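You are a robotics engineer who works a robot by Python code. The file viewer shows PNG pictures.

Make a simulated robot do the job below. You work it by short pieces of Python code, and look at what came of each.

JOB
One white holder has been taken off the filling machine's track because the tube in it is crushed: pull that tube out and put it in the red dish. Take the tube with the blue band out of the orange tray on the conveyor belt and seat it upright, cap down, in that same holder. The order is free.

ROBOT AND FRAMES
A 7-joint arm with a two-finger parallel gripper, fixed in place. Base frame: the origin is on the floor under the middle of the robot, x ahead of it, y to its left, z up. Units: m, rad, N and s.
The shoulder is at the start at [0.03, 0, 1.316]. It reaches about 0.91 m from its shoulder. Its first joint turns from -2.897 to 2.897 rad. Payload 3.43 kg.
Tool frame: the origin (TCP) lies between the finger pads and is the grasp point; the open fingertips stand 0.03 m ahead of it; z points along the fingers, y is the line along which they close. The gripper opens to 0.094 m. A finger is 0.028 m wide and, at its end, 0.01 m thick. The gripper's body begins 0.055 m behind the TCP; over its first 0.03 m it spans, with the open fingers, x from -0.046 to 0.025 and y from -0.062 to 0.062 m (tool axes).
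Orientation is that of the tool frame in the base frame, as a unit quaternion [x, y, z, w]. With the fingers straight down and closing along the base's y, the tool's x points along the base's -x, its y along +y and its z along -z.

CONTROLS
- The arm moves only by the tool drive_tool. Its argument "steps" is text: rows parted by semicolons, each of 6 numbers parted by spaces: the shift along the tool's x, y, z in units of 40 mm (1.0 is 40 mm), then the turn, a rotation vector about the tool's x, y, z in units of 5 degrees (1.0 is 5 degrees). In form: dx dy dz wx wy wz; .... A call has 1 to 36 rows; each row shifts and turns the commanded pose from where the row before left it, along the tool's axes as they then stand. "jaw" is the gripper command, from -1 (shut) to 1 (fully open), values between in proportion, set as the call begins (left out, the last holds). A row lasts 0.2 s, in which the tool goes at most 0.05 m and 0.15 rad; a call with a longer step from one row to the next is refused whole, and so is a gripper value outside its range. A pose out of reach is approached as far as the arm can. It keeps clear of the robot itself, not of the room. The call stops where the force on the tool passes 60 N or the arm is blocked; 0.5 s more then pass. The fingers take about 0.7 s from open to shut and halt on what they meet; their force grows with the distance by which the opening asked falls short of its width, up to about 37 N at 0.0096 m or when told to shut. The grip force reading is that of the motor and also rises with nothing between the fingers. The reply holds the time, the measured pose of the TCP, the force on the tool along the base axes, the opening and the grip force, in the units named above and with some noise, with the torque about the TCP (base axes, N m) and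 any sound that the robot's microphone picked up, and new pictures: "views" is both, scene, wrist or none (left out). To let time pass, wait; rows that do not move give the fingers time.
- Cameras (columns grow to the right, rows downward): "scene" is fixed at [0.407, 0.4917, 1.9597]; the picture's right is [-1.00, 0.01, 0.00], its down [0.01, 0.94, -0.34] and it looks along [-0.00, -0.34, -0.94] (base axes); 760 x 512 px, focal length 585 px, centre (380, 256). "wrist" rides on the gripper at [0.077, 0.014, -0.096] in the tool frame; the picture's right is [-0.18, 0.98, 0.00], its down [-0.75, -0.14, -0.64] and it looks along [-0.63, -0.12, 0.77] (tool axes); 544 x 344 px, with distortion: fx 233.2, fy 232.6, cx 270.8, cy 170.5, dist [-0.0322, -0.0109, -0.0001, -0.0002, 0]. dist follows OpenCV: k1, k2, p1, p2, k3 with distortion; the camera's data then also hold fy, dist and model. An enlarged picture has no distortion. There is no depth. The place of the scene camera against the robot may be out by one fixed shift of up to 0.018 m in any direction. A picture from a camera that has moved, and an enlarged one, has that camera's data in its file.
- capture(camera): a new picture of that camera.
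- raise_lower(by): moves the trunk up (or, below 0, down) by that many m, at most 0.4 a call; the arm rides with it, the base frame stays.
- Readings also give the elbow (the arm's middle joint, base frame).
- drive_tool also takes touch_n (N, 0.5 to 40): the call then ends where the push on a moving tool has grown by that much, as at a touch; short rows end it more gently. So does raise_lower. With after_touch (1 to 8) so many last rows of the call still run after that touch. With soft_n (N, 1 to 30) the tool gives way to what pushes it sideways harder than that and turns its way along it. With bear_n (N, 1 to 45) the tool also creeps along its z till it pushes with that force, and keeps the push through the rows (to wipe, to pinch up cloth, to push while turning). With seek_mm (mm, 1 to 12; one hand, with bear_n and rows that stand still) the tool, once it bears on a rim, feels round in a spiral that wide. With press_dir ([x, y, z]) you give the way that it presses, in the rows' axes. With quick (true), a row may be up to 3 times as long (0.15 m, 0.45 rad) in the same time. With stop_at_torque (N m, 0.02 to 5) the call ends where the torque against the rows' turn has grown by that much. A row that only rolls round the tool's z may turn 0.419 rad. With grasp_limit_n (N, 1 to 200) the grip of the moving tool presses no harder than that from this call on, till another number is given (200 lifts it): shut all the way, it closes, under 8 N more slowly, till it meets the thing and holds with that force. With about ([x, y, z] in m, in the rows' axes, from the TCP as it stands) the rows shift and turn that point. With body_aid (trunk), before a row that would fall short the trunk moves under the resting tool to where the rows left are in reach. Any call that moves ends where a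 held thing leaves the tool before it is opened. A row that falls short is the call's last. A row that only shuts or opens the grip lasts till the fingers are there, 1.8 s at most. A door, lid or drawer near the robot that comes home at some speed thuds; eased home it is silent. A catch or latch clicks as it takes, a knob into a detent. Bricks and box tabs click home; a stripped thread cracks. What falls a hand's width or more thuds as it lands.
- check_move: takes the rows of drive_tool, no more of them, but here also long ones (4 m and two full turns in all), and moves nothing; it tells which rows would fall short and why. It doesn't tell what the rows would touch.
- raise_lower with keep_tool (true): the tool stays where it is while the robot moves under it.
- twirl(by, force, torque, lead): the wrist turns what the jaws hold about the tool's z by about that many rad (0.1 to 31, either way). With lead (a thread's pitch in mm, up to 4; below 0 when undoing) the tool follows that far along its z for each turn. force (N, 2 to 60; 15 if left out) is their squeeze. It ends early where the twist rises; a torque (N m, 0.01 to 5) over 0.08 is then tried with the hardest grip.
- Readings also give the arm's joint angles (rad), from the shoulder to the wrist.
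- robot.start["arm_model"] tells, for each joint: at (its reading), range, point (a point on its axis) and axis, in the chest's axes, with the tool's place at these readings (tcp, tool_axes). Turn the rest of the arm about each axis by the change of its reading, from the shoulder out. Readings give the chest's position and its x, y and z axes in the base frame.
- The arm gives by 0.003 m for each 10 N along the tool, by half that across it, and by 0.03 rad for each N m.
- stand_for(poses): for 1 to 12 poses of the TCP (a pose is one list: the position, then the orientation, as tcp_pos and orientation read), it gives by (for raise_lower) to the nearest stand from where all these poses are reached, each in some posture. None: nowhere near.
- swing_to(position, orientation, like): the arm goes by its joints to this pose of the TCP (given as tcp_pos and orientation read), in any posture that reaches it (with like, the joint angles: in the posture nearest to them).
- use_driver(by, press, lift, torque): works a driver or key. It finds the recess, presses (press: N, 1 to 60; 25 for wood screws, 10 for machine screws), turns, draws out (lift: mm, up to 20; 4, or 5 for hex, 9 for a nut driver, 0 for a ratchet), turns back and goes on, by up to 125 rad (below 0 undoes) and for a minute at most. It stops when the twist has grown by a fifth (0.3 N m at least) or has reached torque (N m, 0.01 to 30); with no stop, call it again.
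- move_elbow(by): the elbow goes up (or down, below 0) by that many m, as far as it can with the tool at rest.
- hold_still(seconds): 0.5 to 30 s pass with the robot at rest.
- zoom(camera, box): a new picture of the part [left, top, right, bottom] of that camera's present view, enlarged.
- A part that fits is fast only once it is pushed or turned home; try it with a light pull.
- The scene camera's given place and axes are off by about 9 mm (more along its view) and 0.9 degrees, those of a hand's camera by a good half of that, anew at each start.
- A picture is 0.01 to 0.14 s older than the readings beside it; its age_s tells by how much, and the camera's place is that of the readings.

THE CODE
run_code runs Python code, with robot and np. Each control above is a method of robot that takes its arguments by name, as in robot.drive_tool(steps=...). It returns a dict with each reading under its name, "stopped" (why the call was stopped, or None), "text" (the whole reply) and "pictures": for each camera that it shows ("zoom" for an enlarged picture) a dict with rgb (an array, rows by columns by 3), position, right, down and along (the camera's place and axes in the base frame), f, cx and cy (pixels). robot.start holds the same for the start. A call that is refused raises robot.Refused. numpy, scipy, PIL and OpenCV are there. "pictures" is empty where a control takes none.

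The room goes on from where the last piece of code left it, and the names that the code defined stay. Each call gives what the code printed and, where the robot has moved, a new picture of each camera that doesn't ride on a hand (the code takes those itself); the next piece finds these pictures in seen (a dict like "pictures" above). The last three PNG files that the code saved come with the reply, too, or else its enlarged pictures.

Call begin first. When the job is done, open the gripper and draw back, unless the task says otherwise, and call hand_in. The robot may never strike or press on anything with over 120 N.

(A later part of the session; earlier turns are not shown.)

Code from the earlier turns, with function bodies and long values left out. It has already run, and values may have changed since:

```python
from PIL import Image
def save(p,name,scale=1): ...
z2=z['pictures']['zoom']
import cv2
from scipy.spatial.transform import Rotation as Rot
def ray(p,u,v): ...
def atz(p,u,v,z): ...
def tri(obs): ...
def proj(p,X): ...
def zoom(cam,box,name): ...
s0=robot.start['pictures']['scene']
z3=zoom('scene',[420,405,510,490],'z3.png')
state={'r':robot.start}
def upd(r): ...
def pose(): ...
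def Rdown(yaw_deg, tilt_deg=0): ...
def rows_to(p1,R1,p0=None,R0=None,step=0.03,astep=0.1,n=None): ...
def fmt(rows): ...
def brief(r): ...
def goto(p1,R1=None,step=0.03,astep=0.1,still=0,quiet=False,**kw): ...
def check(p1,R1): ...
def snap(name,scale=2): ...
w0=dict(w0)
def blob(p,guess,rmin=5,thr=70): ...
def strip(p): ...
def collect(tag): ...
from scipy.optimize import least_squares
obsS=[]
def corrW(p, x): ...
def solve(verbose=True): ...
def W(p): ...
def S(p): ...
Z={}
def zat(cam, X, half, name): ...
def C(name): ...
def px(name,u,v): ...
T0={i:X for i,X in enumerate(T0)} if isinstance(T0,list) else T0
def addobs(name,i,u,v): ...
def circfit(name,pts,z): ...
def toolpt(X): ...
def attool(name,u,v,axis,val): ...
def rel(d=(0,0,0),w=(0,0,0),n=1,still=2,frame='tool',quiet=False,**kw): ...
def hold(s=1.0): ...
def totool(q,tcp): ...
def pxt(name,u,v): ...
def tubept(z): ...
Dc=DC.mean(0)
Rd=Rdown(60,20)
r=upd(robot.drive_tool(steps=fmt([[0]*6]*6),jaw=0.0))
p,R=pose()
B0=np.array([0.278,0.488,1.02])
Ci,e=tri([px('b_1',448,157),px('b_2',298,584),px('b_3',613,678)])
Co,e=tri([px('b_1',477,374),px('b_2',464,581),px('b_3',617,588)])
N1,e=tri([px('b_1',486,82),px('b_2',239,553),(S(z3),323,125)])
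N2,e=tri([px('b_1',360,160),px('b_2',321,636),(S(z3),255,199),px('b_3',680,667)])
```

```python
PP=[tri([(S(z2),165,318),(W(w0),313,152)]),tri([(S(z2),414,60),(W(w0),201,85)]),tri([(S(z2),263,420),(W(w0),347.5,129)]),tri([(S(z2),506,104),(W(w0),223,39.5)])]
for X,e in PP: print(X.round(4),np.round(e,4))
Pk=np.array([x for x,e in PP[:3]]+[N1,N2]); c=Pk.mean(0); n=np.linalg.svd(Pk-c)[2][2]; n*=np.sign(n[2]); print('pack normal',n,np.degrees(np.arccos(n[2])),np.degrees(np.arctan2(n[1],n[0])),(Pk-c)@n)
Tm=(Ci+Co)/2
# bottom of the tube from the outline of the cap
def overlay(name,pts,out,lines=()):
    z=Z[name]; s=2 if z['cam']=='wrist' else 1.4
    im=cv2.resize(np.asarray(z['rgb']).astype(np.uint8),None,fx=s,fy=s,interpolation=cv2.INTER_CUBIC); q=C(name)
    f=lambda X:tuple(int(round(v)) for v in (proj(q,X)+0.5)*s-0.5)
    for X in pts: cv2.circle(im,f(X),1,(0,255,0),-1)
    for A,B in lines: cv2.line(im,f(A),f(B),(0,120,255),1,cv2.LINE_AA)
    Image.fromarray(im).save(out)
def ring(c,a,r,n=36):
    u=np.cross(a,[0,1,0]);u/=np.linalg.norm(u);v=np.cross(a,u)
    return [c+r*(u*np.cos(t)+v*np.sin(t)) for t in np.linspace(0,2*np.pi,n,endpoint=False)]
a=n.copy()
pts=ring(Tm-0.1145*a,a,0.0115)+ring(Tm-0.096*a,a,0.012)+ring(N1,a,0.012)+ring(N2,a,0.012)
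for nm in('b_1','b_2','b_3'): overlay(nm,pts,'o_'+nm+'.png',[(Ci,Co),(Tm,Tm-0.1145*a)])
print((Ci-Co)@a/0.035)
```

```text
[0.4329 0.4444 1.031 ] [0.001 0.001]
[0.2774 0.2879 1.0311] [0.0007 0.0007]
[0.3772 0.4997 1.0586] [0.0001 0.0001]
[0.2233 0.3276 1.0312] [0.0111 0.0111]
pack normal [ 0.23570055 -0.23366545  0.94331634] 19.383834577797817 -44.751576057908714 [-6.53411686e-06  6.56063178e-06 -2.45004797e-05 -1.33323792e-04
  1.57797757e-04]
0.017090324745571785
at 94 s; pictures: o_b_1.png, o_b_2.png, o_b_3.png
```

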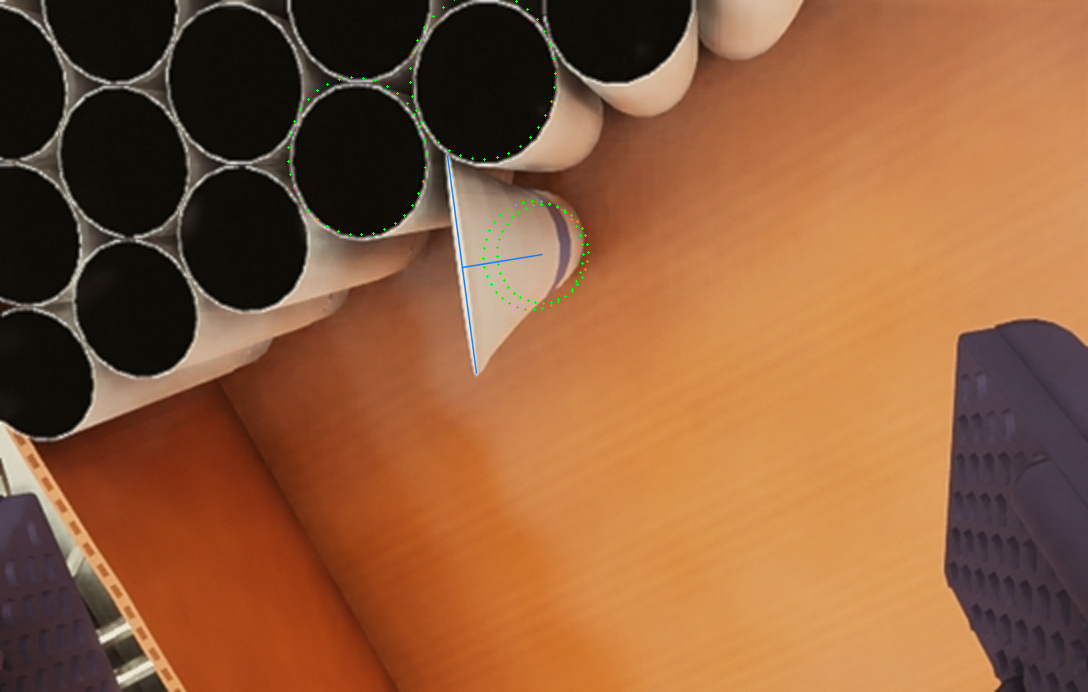

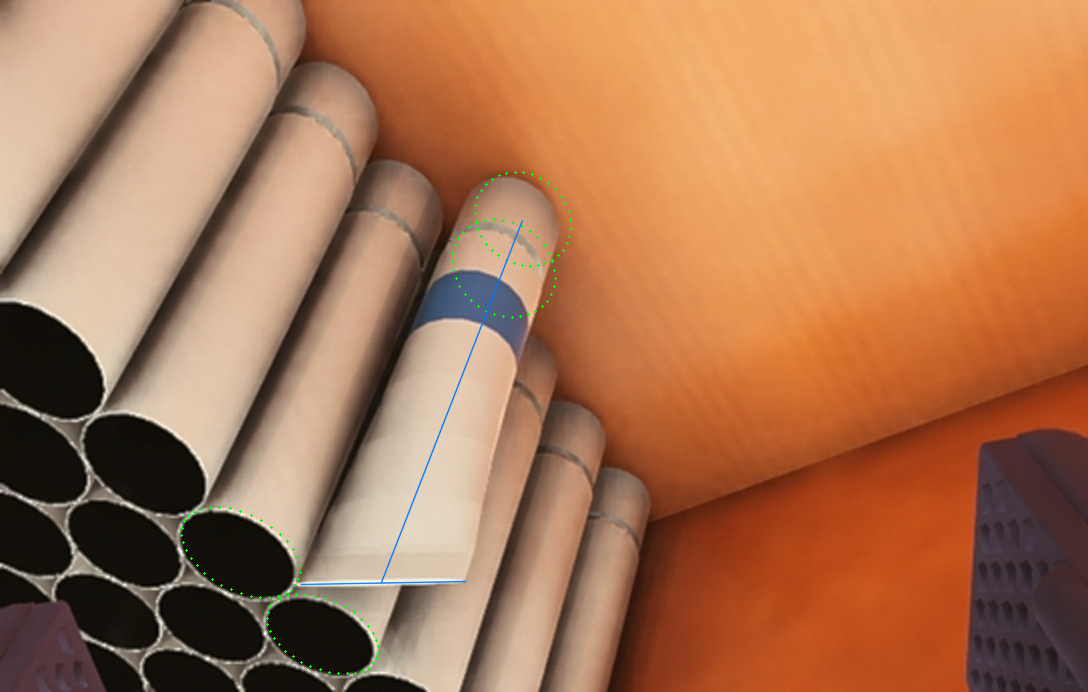

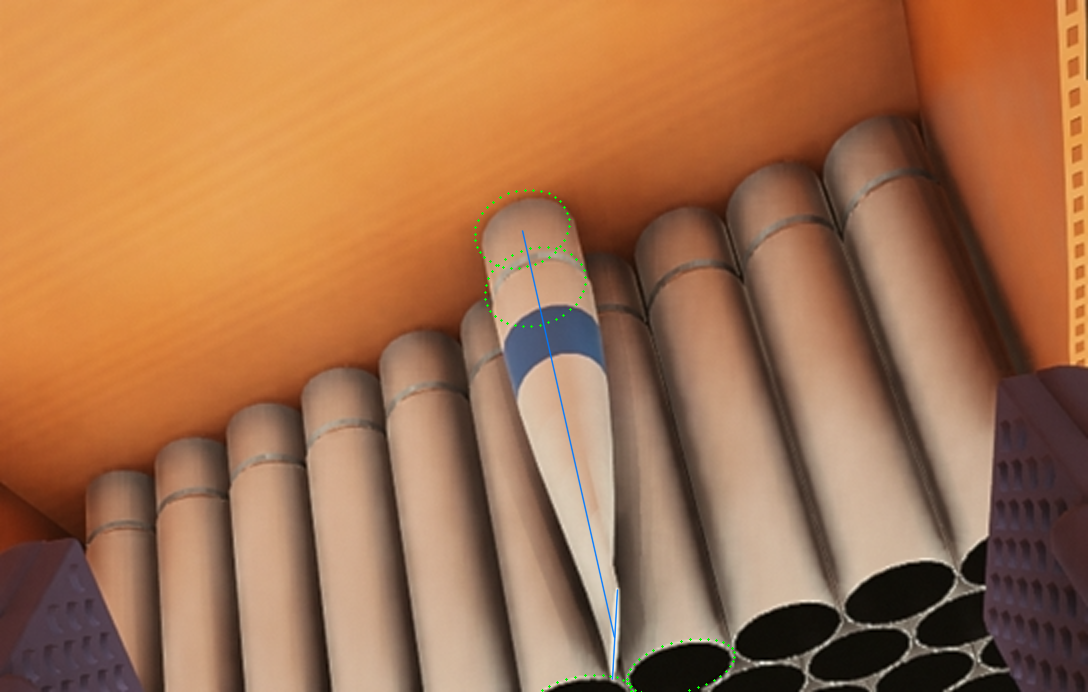

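```python
def fitB():
    def res(x):
        B=x; r=list(proj(C('b_2'),B)*2+.5-[510,222])+list(proj(C('b_3'),B)*2+.5-[529,237])+[(np.linalg.norm(B-Tm)-0.1145)*3000]
        return r
    s=least_squares(res,Tm-0.1145*a,x_scale=0.001); print(s.fun); return s.x
Bb=fitB(); a=(Tm-Bb)/np.linalg.norm(Tm-Bb); print(Bb,a,np.degrees(np.arccos(a[2])),(Ci-Co)@a/0.035)
ex=Ci-Co; ex-=a*(ex@a); ex/=np.linalg.norm(ex); ey=np.cross(a,ex)
Mt=np.c_[ex,ey,a]
print('N1',Mt.T@(N1-Tm),'N2',Mt.T@(N2-Tm))
th=25
Rb=Rot.from_matrix(Mt)*Rdown(0,-th)
print(Rb.as_matrix().round(3))
zb_=Rb.apply([0,0,1])
F2=Tm+0.003*ex-0.030*a
Pb=F2-Rb.apply([-0.014,0,0.03])
print(Pb,Mt.T@(Pb-Tm))
check(Pb-0.07*zb_,Rb);check(Pb,Rb)
jaw=lambda w:2*w/0.094-1
goto(Pb-0.07*zb_,Rb,step=0.015,still=4,jaw=jaw(0.036))
goto(Pb-0.07*zb_,Rb,still=4)
zat('wrist',Tm-0.04*a,90,'b_4')
overlay('b_4',ring(Bb,a,0.0115)+ring(N1,a,0.012)+ring(N2,a,0.012),'b_4.png',[(Ci,Co),(Tm,Bb)])
zat('scene',Tm,60,'b_s4')
```

```text
[ 1.06150897  2.53354452 -2.64757496  0.99835767  2.22373405]
[0.27814778 0.48327878 0.95809772] [ 0.21603212 -0.21246677  0.95298898] 17.63817741538081 -0.011794680646646034
N1 [ 0.02806368 -0.00710658 -0.00170009] N2 [ 0.01952889  0.01572868 -0.00138862]
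[[-0.432  0.901 -0.037]
 [ 0.89   0.42  -0.18 ]
 [-0.147 -0.111 -0.983]]
[0.29273897 0.48038614 1.06591331] [-2.23668569e-02  1.67710332e-17 -8.72742205e-03]
every row is in reach
every row is in reach
{'stopped': None, 't': 96.3, 'tcp_pos': [0.295, 0.4934, 1.1332], 'orientation': [0.532, 0.842, -0.085, 0.033], 'contact_force': [0.3, 0.0, -0.5], 'moment': [-0.03, 0.0, 0.0], 'width': 0.0493, 'grip_force': 0.8} {}
{'stopped': None, 't': 98.3, 'tcp_pos': [0.2943, 0.4939, 1.1359], 'orientation': [0.532, 0.842, -0.086, 0.033], 'contact_force': [-0.5, 0.3, 0.3], 'moment': [0.01, 0.03, 0.01], 'width': 0.0368, 'grip_force': 0.0} {}
at 98 s; pictures: scene, b_4.png, b_s4.png
```

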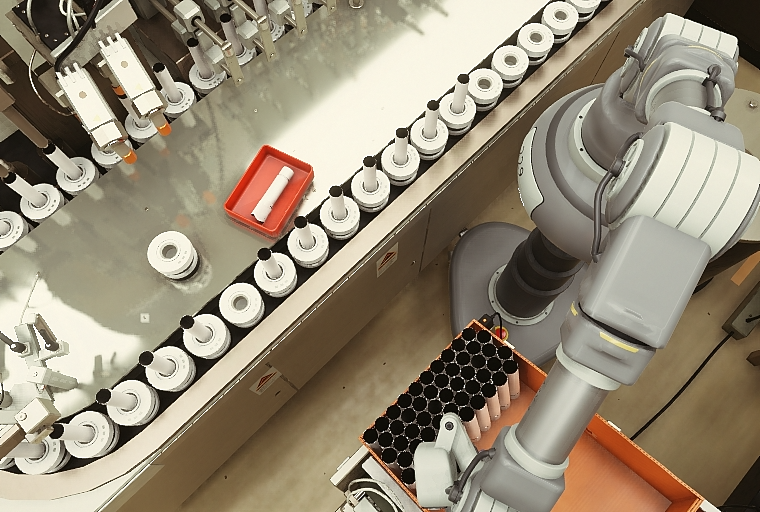

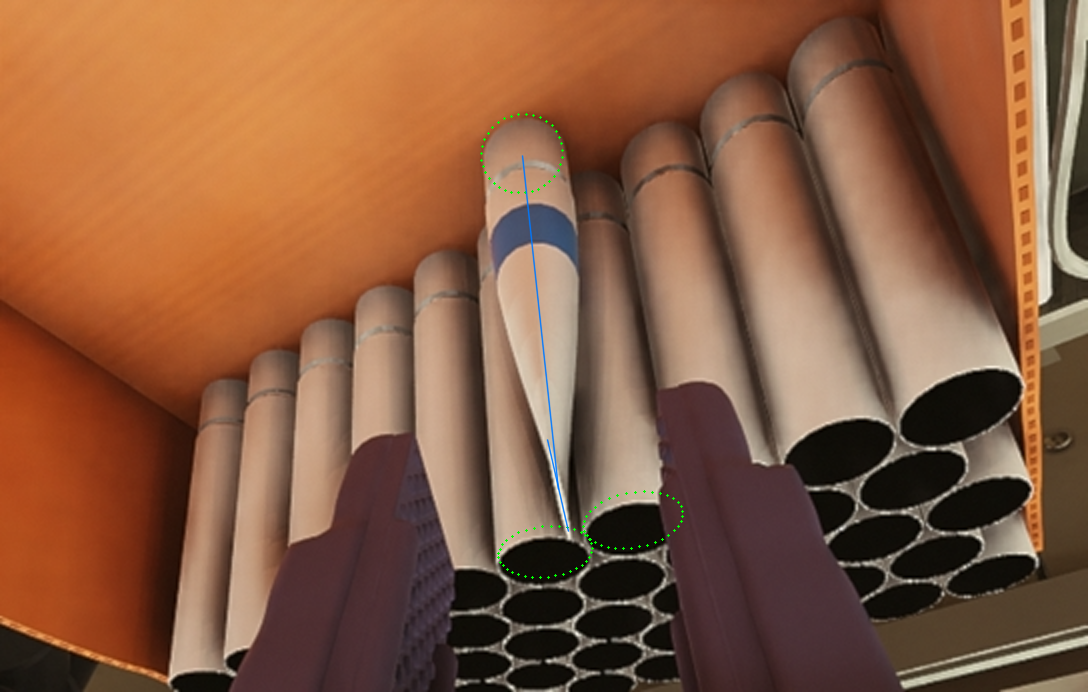

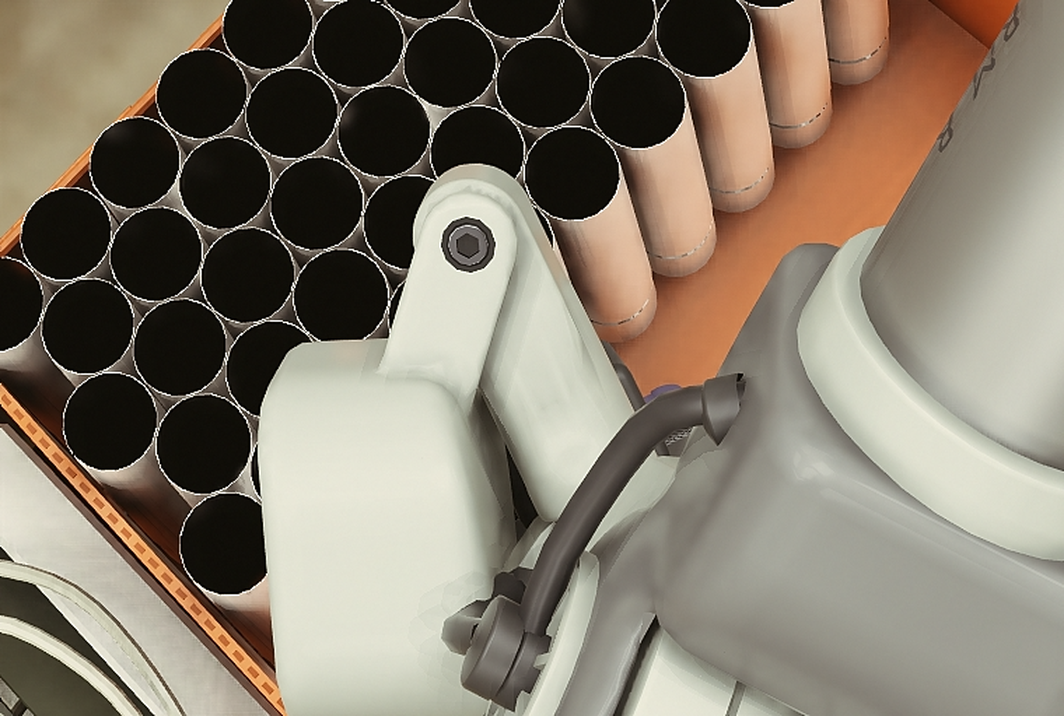

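```python
zat('wrist',Tm,36,'b_5')
print(Z['b_5']['f'])
```

```text
1105.4
at 98 s; pictures: b_5.png
```

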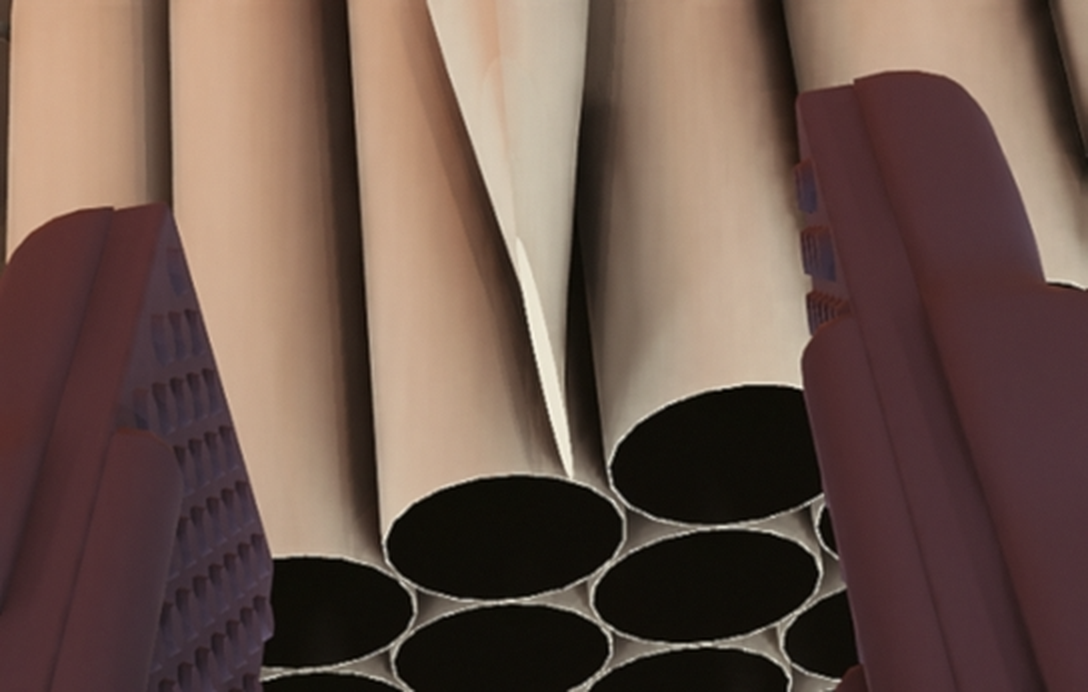

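```python
for i,ob,sc,X in [(110,dict(b_1=(448,157),b_2=(298,584),b_3=(613,678),b_5=(570,477)),(313,175),Ci),
               (111,dict(b_1=(477,374),b_2=(464,581),b_3=(617,588),b_5=(519,238)),(380,315),Co),
               (112,dict(b_1=(486,82),b_2=(239,553),b_5=(504,539)),(323,125),N1),
               (113,dict(b_1=(360,160),b_2=(321,636),b_3=(680,667),b_5=(734,456)),(255,199),N2)]:
    for nm,uv in ob.items(): addobs(nm,i,*uv)
    obsS.append((i,strip(z3),sc[0],sc[1],0)); T0[i]=X
xw,xs,PT=solve()
Ci,Co,N1,N2=[PT[i] for i in (110,111,112,113)]
Tm=(Ci+Co)/2
Bb=fitB(); a=(Tm-Bb)/np.linalg.norm(Tm-Bb); print(Bb,a,np.degrees(np.arccos(a[2])),(Ci-Co)@a/0.035)
ex=Ci-Co; ex-=a*(ex@a); ex/=np.linalg.norm(ex); ey=np.cross(a,ex); Mt=np.c_[ex,ey,a]
print('N1',Mt.T@(N1-Tm),'N2',Mt.T@(N2-Tm))
for (u,v),y in [((291,212),-0.047),((340,320),-0.047),((790,127),0.047),((783,255),0.047)]:
    print(attool('g_2',u,v,1,y).round(4),attool('g_2',u,v,2,0.03).round(4))
overlay('b_4',ring(Bb,a,0.0115)+ring(N1,a,0.012)+ring(N2,a,0.012),'b_4.png',[(Ci,Co),(Tm,Bb)])
```

```text
wrist [-0.0064  0.0013 -0.0049 -0.0039  0.0052  0.0054] [0.0024 0.0018 0.0019 0.0005 0.0011 0.0009]
scene [-0.0024 -0.0096 -0.0094 -0.0048  0.0001  0.0128] [0.0043 0.0036 0.0015 0.0035 0.0041 0.0018]
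ztop 1.03982141489486 0.0012583232271767178
0 [ 0.2635 -0.1881  1.0398] [0.0007 0.002  0.0014]
1 [ 0.3209 -0.1303  1.0398] [0.0006 0.0016 0.0014]
3 [ 0.4363 -0.0152  1.0397] [0.0005 0.0009 0.0014]
4 [0.4935 0.042  1.0394] [0.0004 0.0005 0.0013]
5 [0.5514 0.0999 1.0399] [0.0004 0.0004 0.0014]
6 [0.609  0.1572 1.0399] [0.0003 0.0003 0.0013]
7 [0.7236 0.2719 1.0402] [0.0006 0.0005 0.0013]
8 [0.7811 0.3293 1.0398] [0.0008 0.0006 0.0014]
9 [0.8383 0.3867 1.0398] [0.001  0.0006 0.0014]
100 [0.7487 0.1443 1.0151] [0.0007 0.0005 0.0014]
101 [0.7511 0.154  1.0156] [0.0007 0.0005 0.0014]
102 [0.7571 0.1622 1.0154] [0.0007 0.0005 0.0014]
103 [0.8558 0.0336 0.9497] [0.0011 0.0007 0.0019]
110 [0.3098 0.4427 1.0615] [0.0003 0.0003 0.0013]
111 [0.2966 0.4742 1.0716] [0.0003 0.0003 0.0013]
112 [0.3065 0.4308 1.0592] [0.0003 0.0003 0.0013]
113 [0.3239 0.448  1.0589] [0.0003 0.0003 0.0013]
[-0.1  0.5  0.2  0.8 -0.4  1.3 -0.1  0.7 -0.7 -0.6 -0.4 -0.7 -0.5 -0.8
 -0.4  0.3 -0.3  0.1 -0.2 -0.6  0.5 -0.2  0.5 -0.7  0.5 -0.9  0.2  0.1
 -0.6  0.8  0.3 -0.7  0.5 -0.2 -0.4  0.4  0.8 -0.9  0.4 -0.1 -0.6  0.8
  0.6 -0.9  0.4 -0.4 -1.4 -0.   0.2 -0.6  0.1  0.7 -0.2  0.3  0.5  0.
  0.1  0.4  0.4 -0.1 -0.3  0.2  1.2  0.4  0.4  0.2  0.2 -0.8 -0.2  0.6
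 -0.3  1.2  0.  -1.   0.   0.4  0.8  0.4  0.1  0.8 -0.1 -1.2  0.1 -0.7
 -0.4  1.3  0.1 -1.   0.1 -0.  -0.2  0.3 -0.4  1.5 -0.4 -1.2 -0.   0.
 -0.   0.  -0.2  0.1 -0.5  0.6  0.3  0.1  0.2 -0.4  0.3 -0.2 -0.1 -0.1
 -0.4  0.   0.   0.   0.   0.   0.2  0.6 -0.1 -1.   0.6  0.2 -0.4  0.2]
[ 1.02908345  1.96427099 -2.06244131  1.03417076  1.93706962]
[0.27820004 0.48309872 0.95686559] [ 0.21721727 -0.21435544  0.95229638] 17.768674830352133 0.0009991472775427775
N1 [ 0.02772502 -0.00765245 -0.00035248] N2 [ 0.01907875  0.01519312 -0.00055341]
[ 0.0168 -0.047   0.0294] [ 0.0166 -0.0473  0.03  ]
[-0.0099 -0.047   0.0301] [-0.0099 -0.047   0.03  ]
[0.0165 0.047  0.0299] [0.0164 0.047  0.03  ]
[-0.0099  0.047   0.0294] [-0.0103  0.0472  0.03  ]
at 98 s; pictures: b_4.png
```

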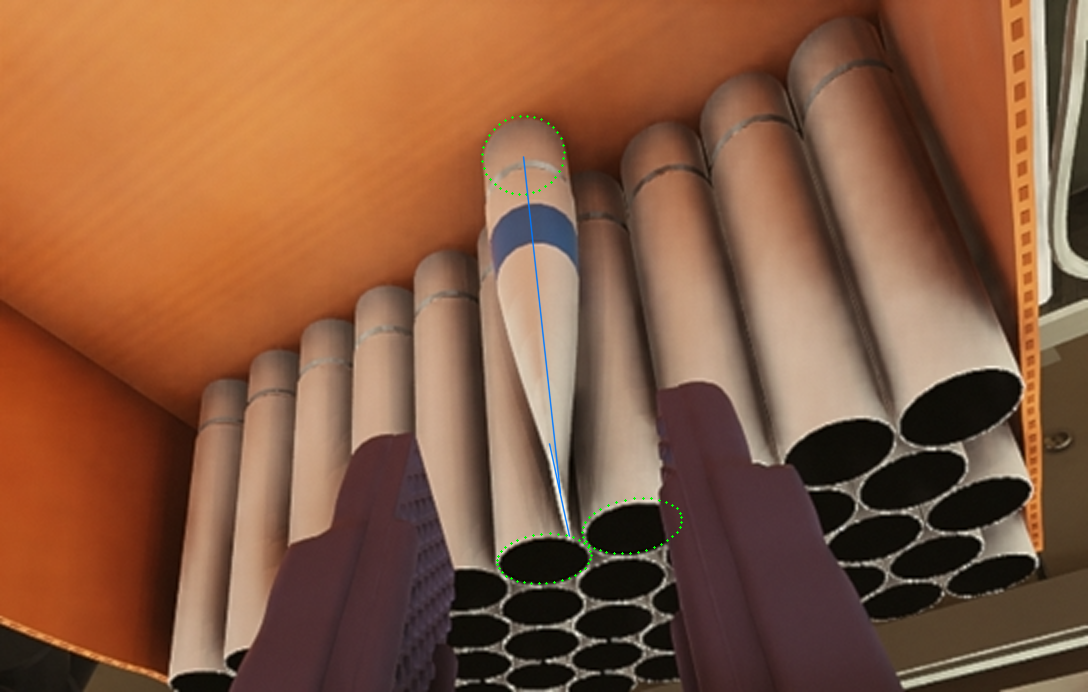

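```python
def finger_lines(tcp,w):
    p,R=tcp; L=[]
    for s in(-1,1):
        for y in (w/2,w/2+0.01):
            P=[p+R.apply([x,s*y,z]) for x,z in[(-0.014,-0.03),(-0.014,0.03),(0.014,0.03),(0.014,-0.03)]]
            L+=[(P[0],P[1]),(P[1],P[2]),(P[2],P[3])]
    return L
overlay('g_s',[],'o1.png',finger_lines(Z['g_s']['tcp'],0.094))
overlay('p_s5',[],'o2.png',finger_lines(Z['p_s5']['tcp'],0.0474))
overlay('b_4',[],'o3.png',finger_lines(Z['b_4']['tcp'],0.0368))
```

```text
at 98 s; pictures: o1.png, o2.png, o3.png
```

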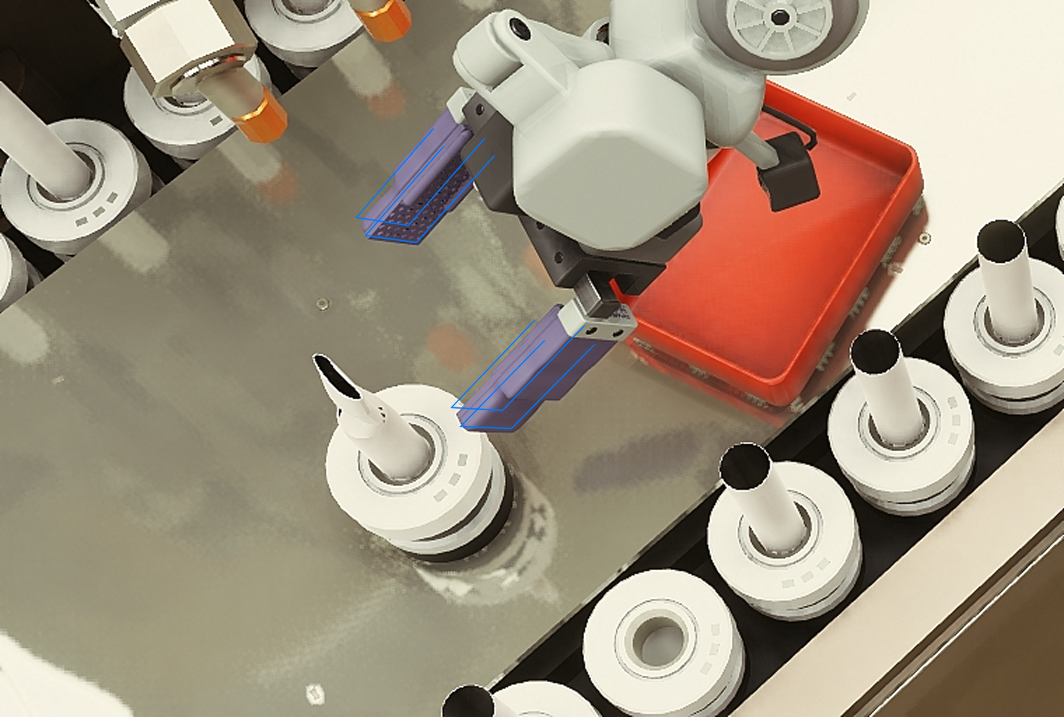

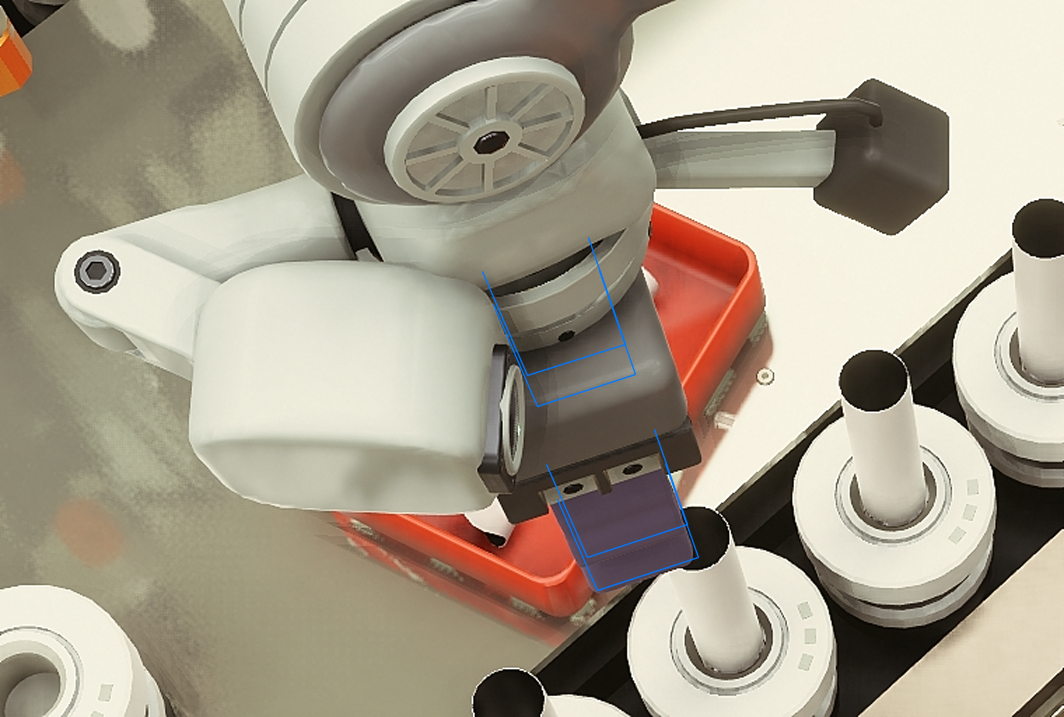

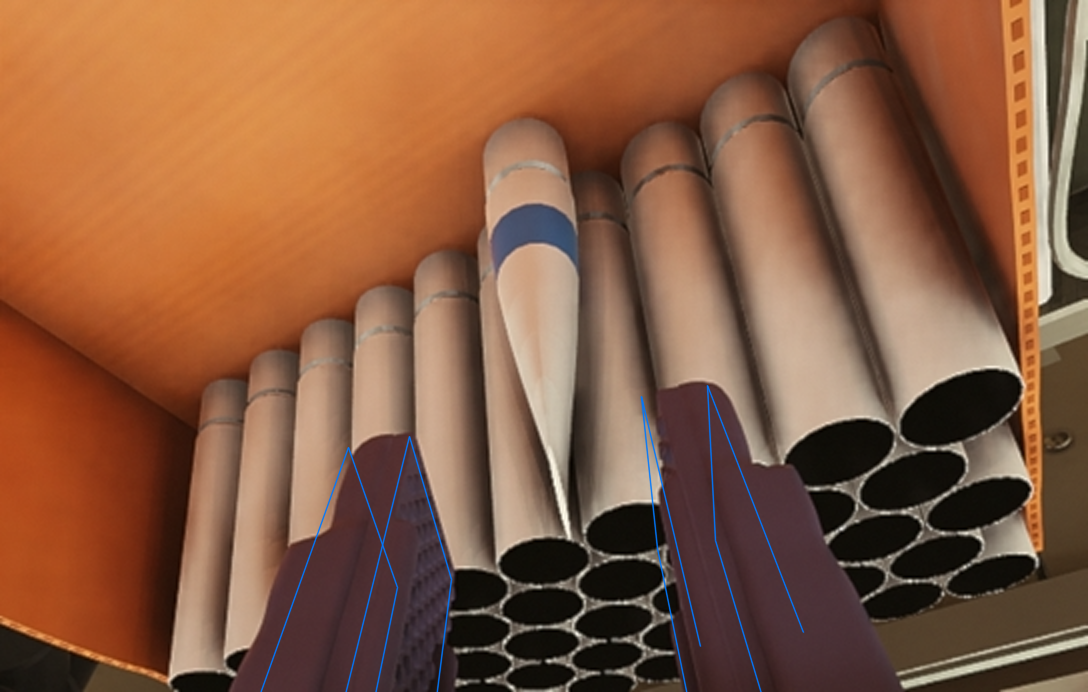

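```python
th=25
Mg=Mt@Rot.from_euler('z',10,degrees=True).as_matrix()
Rb=Rot.from_matrix(Mg)*Rdown(0,-th); zb_=Rb.apply([0,0,1])
F2=Tm+0.005*Mg[:,0]-0.030*a
Pb=F2-Rb.apply([-0.014,0,0.03])
print(Pb, Mg.T@(N1-Tm), Mg.T@(N2-Tm))
def settle(P,R,tol=0.0008,tries=3,**kw):
    for k in range(tries):
        p,Rn=pose(); e=np.asarray(P)-p; ea=(Rn.inv()*R).magnitude()
        if np.linalg.norm(e)<tol and ea<0.006: break
        f=0.7
        goto(p+f*e,Rn*Rot.from_rotvec(f*(Rn.inv()*R).as_rotvec()),still=4,quiet=True,**kw)
    p,Rn=pose(); print('err tool mm',(Rn.inv().apply(np.asarray(P)-p)*1000).round(1),'deg',np.degrees((Rn.inv()*R).as_rotvec()).round(2),'F',state['r'].get('mean force'),'w',state['r']['width'])
goto(Pb-0.05*zb_,Rb,step=0.01,astep=0.05,still=6,jaw=jaw(0.028))
settle(Pb-0.05*zb_,Rb)
zat('wrist',Tm-0.02*a,60,'b_6')
overlay('b_6',ring(N1,a,0.012)+ring(N2,a,0.012),'b_6.png',[(Ci,Co),(Tm,Bb)]+finger_lines(pose(),state['r']['width']))
r=goto(Pb-0.022*zb_,Rb,step=0.004,still=4,touch_n=3.5)
settle(Pb-0.022*zb_,Rb)
zat('wrist',Tm-0.02*a,60,'b_7')
overlay('b_7',ring(N1,a,0.012)+ring(N2,a,0.012),'b_7.png',[(Ci,Co),(Tm,Bb)])
```

```text
[0.29068305 0.4765568  1.06429479] [ 0.02597498 -0.01235059 -0.00035248] [ 0.02142715  0.01164931 -0.00055341]
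{'stopped': None, 't': 100.4, 'tcp_pos': [0.2894, 0.483, 1.1134], 'orientation': [0.466, 0.882, -0.057, 0.042], 'contact_force': [0.8, -0.4, 0.3], 'moment': [0.01, 0.01, 0.02], 'width': 0.0273, 'grip_force': 0.0} {}
err tool mm [-0.2 -0.3  1.3] deg [0.07 0.36 0.14] F [-0.25, -0.06, -0.01] w 0.0273
{'stopped': None, 't': 106.3, 'tcp_pos': [0.2906, 0.4789, 1.0841], 'orientation': [0.467, 0.881, -0.059, 0.041], 'contact_force': [-0.6, 0.9, 0.6], 'moment': [-0.03, -0.05, -0.01], 'width': 0.0273, 'grip_force': 0.1} {}
err tool mm [-0.  -0.1 -0.5] deg [ 0.11 -0.05  0.15] F [0.17, 0.17, -0.23] w 0.0273
at 109 s; pictures: scene, b_6.png, b_7.png
```

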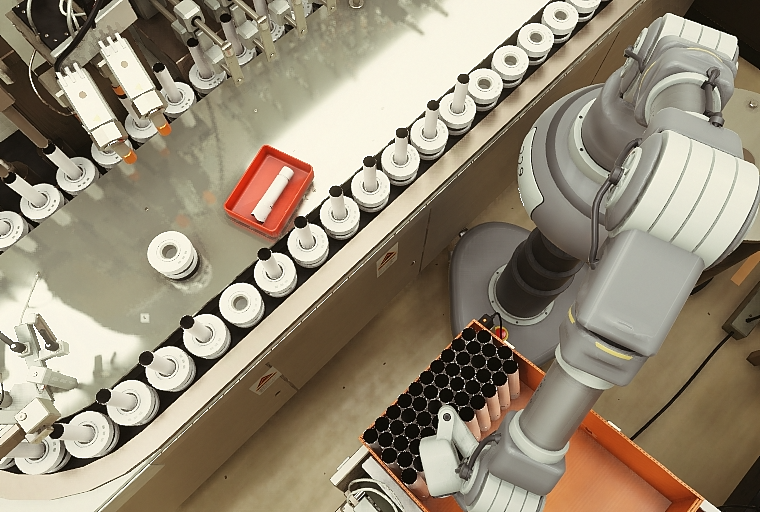

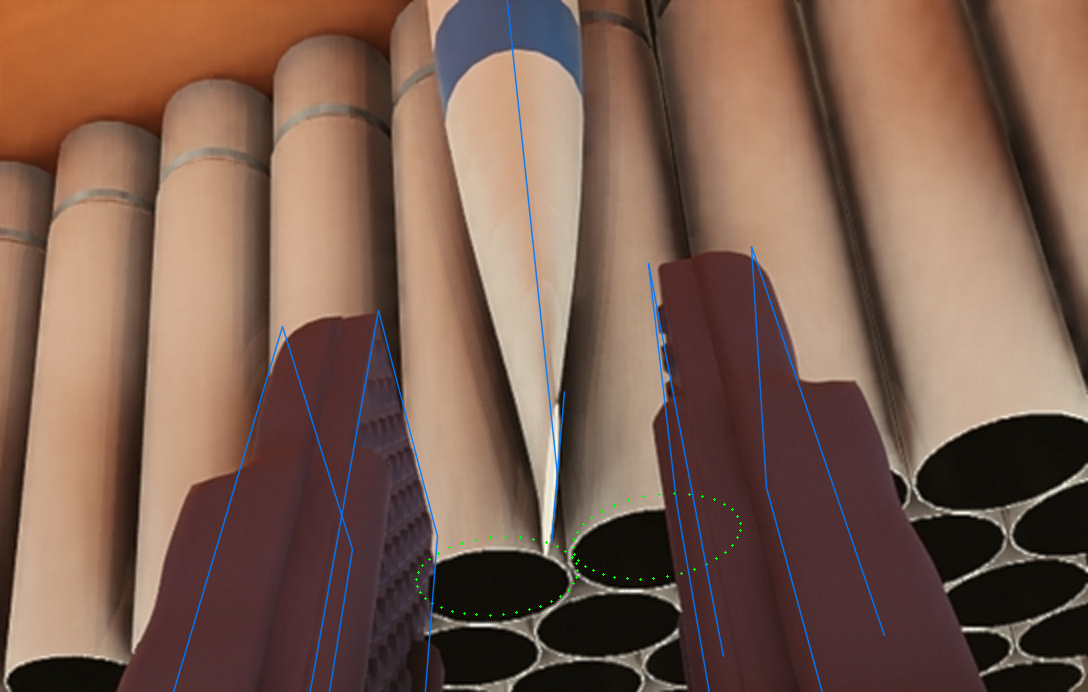

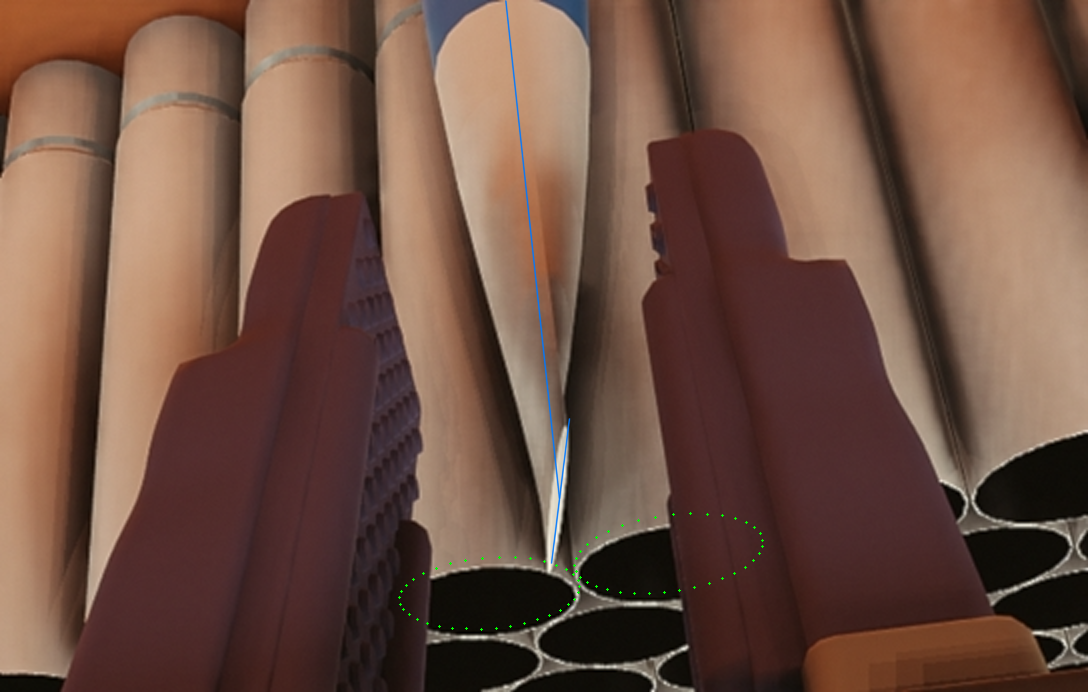

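```python
r=goto(Pb,Rb,step=0.003,still=4,touch_n=3.5)
if not r['stopped']: settle(Pb,Rb)
hold(1.5)
zat('wrist',Tm-0.045*a,80,'b_8')
overlay('b_8',ring(Bb,a,0.0115),'b_8.png',[(Ci,Co),(Tm,Bb)])
```

```text
{'stopped': None, 't': 111.1, 'tcp_pos': [0.2906, 0.476, 1.0641], 'orientation': [0.463, 0.883, -0.057, 0.044], 'contact_force': [-0.2, -0.2, -0.1], 'moment': [0.01, -0.01, 0.02], 'width': 0.0273, 'grip_force': 0.1} {}
err tool mm [ 0.4  0.4 -0.3] deg [ 0.11 -0.05  0.15] F [-0.16, 0.21, -0.09] w 0.0273
{'tcp_pos': [0.2906, 0.4761, 1.0641], 'orientation': [0.463, 0.883, -0.057, 0.044], 'contact_force': [-1.2, -0.1, 0.9], 'mean force': [-0.16, -0.06, -0.11], 'moment': [0.04, 0.02, 0.0], 'width': 0.0273, 'grip_force': 0.0}
at 113 s; pictures: scene, b_8.png
```

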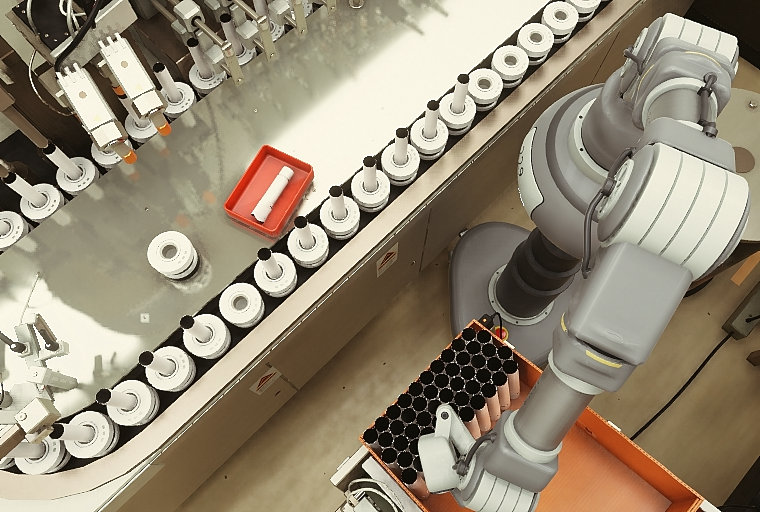

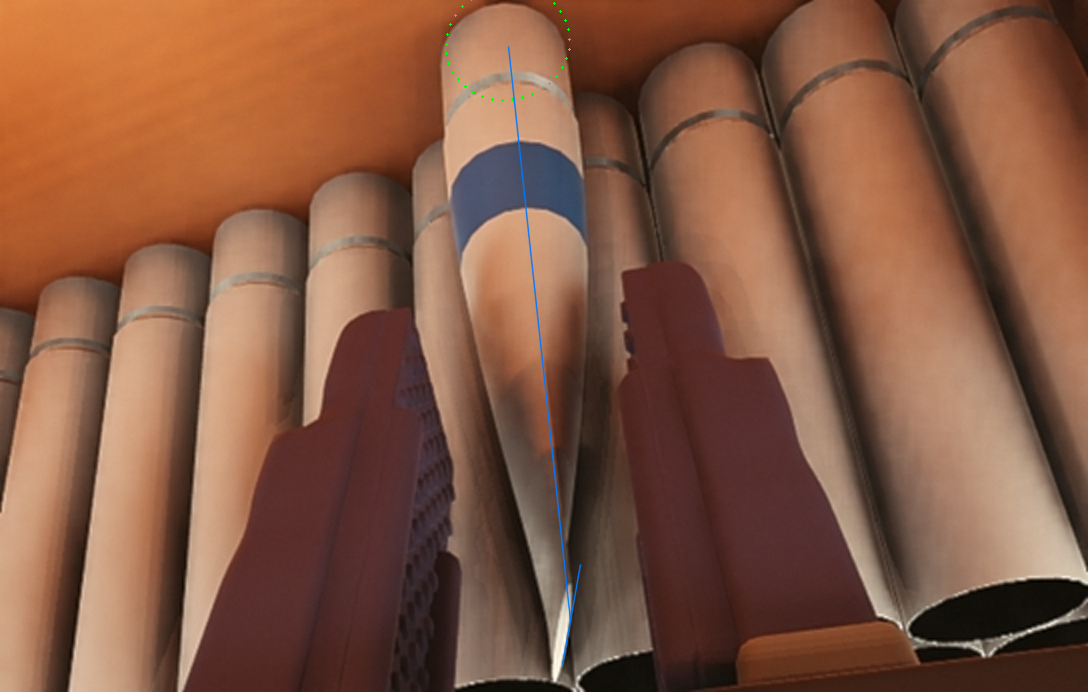

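```python
r=upd(robot.drive_tool(steps=fmt([[0]*6]*10),jaw=-1,grasp_limit_n=7)); brief(r)
hold(1.5)
zat('wrist',Tm-0.05*a,90,'b_9')
overlay('b_9',ring(Bb,a,0.0115),'b_9.png',[(Ci,Co),(Tm,Bb)])
```

```text
{'stopped': None, 't': 116.4, 'tcp_pos': [0.2912, 0.4759, 1.064], 'orientation': [0.465, 0.882, -0.057, 0.044], 'contact_force': [-0.2, -0.8, 0.7], 'moment': [0.04, 0.0, 0.01], 'width': 0.0115, 'grip_force': 8.7} {}
{'tcp_pos': [0.2912, 0.4759, 1.064], 'orientation': [0.465, 0.882, -0.057, 0.044], 'contact_force': [0.5, -0.2, 1.7], 'mean force': [0.23, -0.42, 1.25], 'moment': [-0.03, 0.02, 0.0], 'width': 0.0114, 'grip_force': 8.7}
at 119 s; pictures: scene, b_9.png
```

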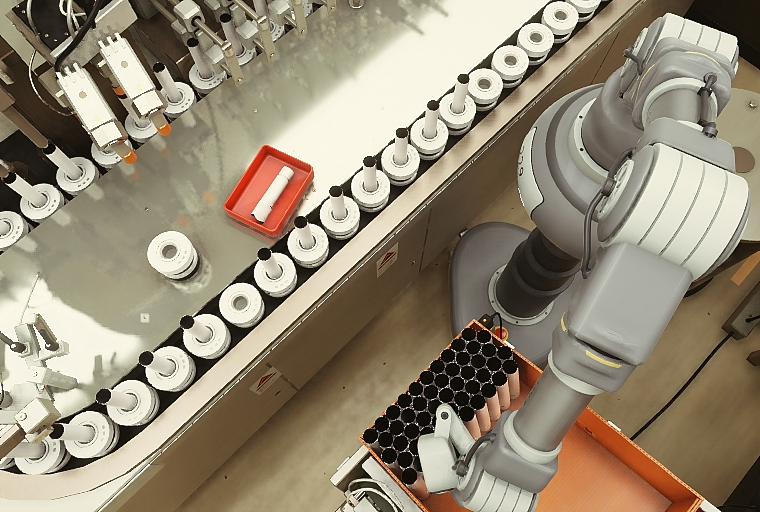

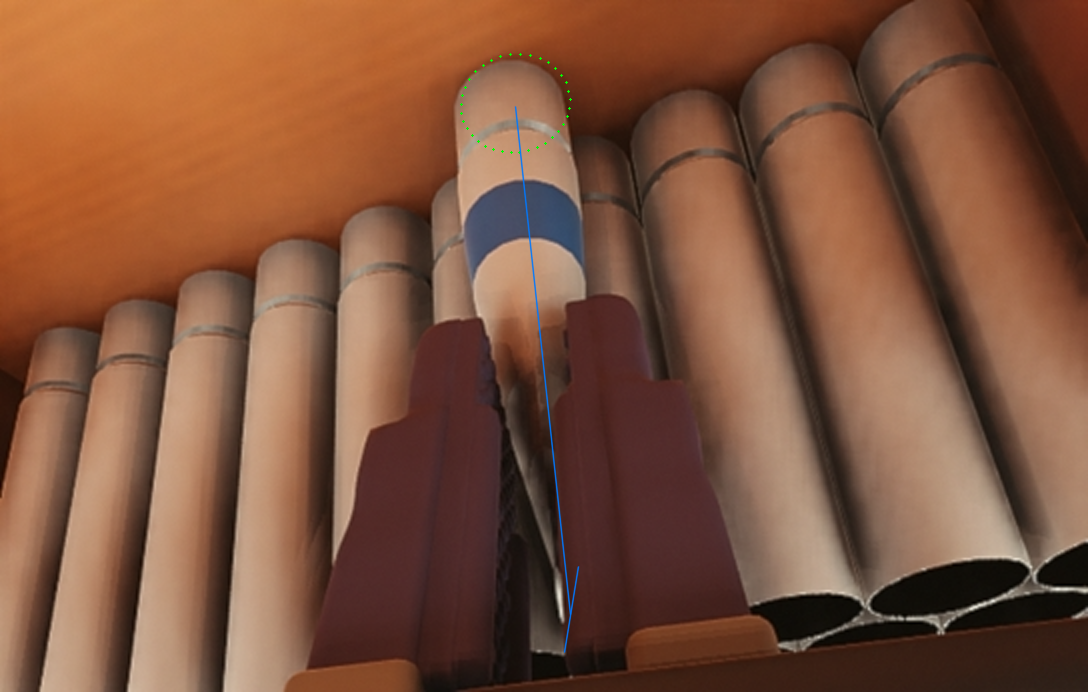

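```python
r=upd(robot.drive_tool(steps=fmt([[0]*6]*4),jaw=-1,grasp_limit_n=12)); brief(r)
Pbg,Rbg=pose()
away=-(Mt@np.array([np.cos(np.radians(12)),np.sin(np.radians(12)),0]))
r=rel(0.012*a+0.003*away,frame='base',n=6,still=4)
hold(1.5)
Bt=Rbg.inv().apply(Bb-Pbg); Tt=Rbg.inv().apply(Tm-Pbg); at=Rbg.inv().apply(a)
def held(name,half=90):
    p,R=pose(); B=p+R.apply(Bt);T=p+R.apply(Tt); A=R.apply((Tt-Bt)/np.linalg.norm(Tt-Bt))
    zat('wrist',T-0.05*A,half,name); overlay(name,ring(B,A,0.0115),name+'.png',[(T,B)])
held('b_10')
```

```text
{'stopped': None, 't': 123.3, 'tcp_pos': [0.2914, 0.4761, 1.064], 'orientation': [0.465, 0.882, -0.057, 0.044], 'contact_force': [0.7, -0.6, 1.2], 'moment': [0.01, 0.02, -0.03], 'width': 0.0111, 'grip_force': 15.7} {}
{'stopped': None, 't': 125.6, 'tcp_pos': [0.2924, 0.4765, 1.0776], 'orientation': [0.465, 0.882, -0.057, 0.044], 'contact_force': [0.2, 1.0, 0.1], 'moment': [-0.01, -0.01, 0.0], 'width': 0.0111, 'grip_force': 16.7} {}
{'tcp_pos': [0.2924, 0.4764, 1.0775], 'orientation': [0.465, 0.882, -0.057, 0.044], 'contact_force': [-0.3, -0.3, -0.4], 'mean force': [0.01, -0.09, -0.29], 'moment': [0.02, 0.0, 0.02], 'width': 0.0111, 'grip_force': 16.3}
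at 127 s; pictures: scene, b_10.png
```

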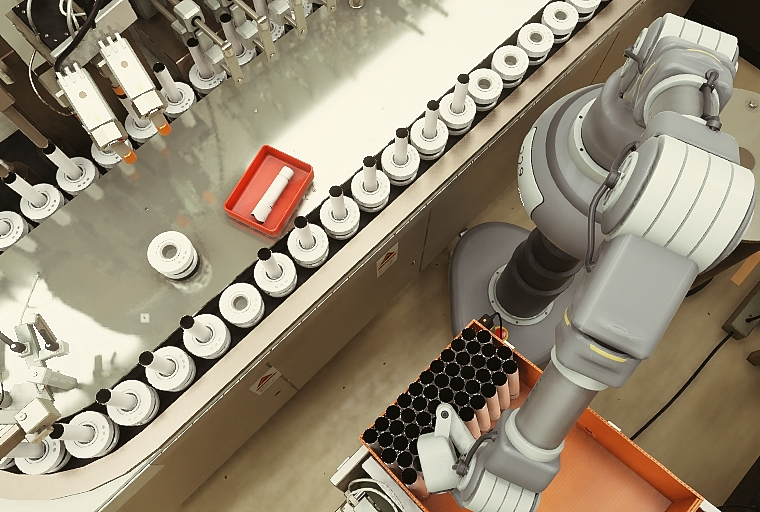

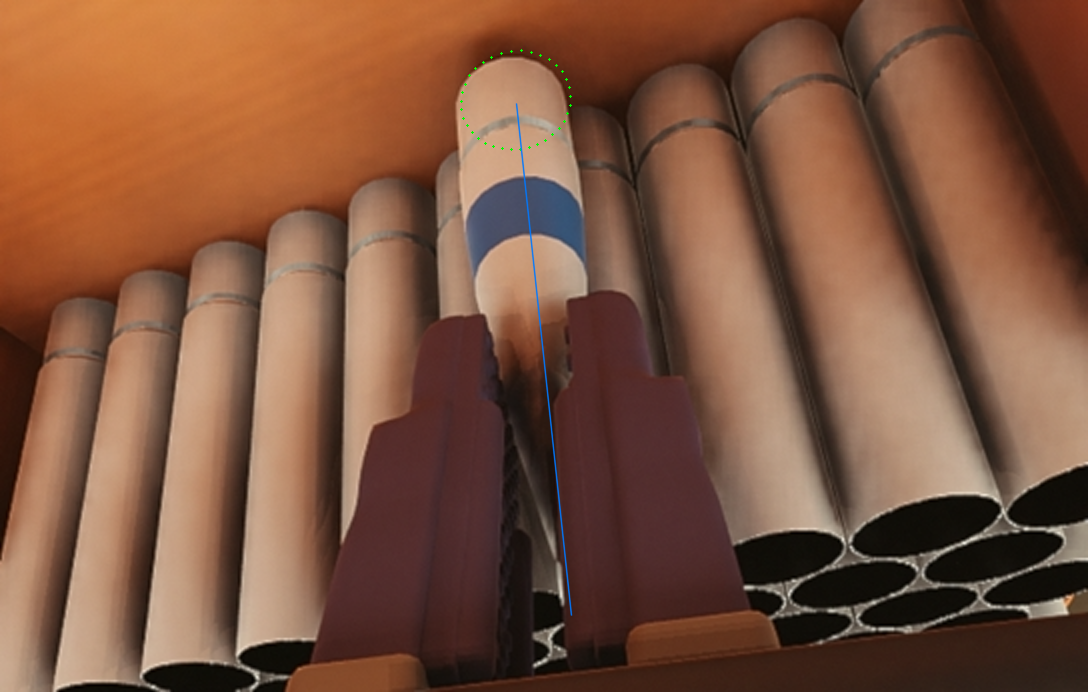

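```python
rel(0.02*a+0.012*away,frame='base',n=6,still=0)
rel(0.13*a+0.01*away,frame='base',n=14,still=3)
held('b_11')
p,R=pose(); print('cap',p+R.apply(Bt))
```

```text
{'stopped': None, 't': 128.7, 'tcp_pos': [0.2896, 0.4813, 1.0986], 'orientation': [0.467, 0.881, -0.058, 0.044], 'contact_force': [1.1, 0.2, -0.1], 'moment': [0.0, 0.0, 0.01], 'width': 0.0111, 'grip_force': 16.2} {}
{'stopped': None, 't': 132.2, 'tcp_pos': [0.3122, 0.4601, 1.2267], 'orientation': [0.466, 0.882, -0.057, 0.043], 'contact_force': [-0.8, -0.1, -1.0], 'moment': [0.01, -0.01, -0.01], 'width': 0.0111, 'grip_force': 16.8} {}
cap [0.29883652 0.46723275 1.1195947 ]
at 132 s; pictures: scene, b_11.png
```

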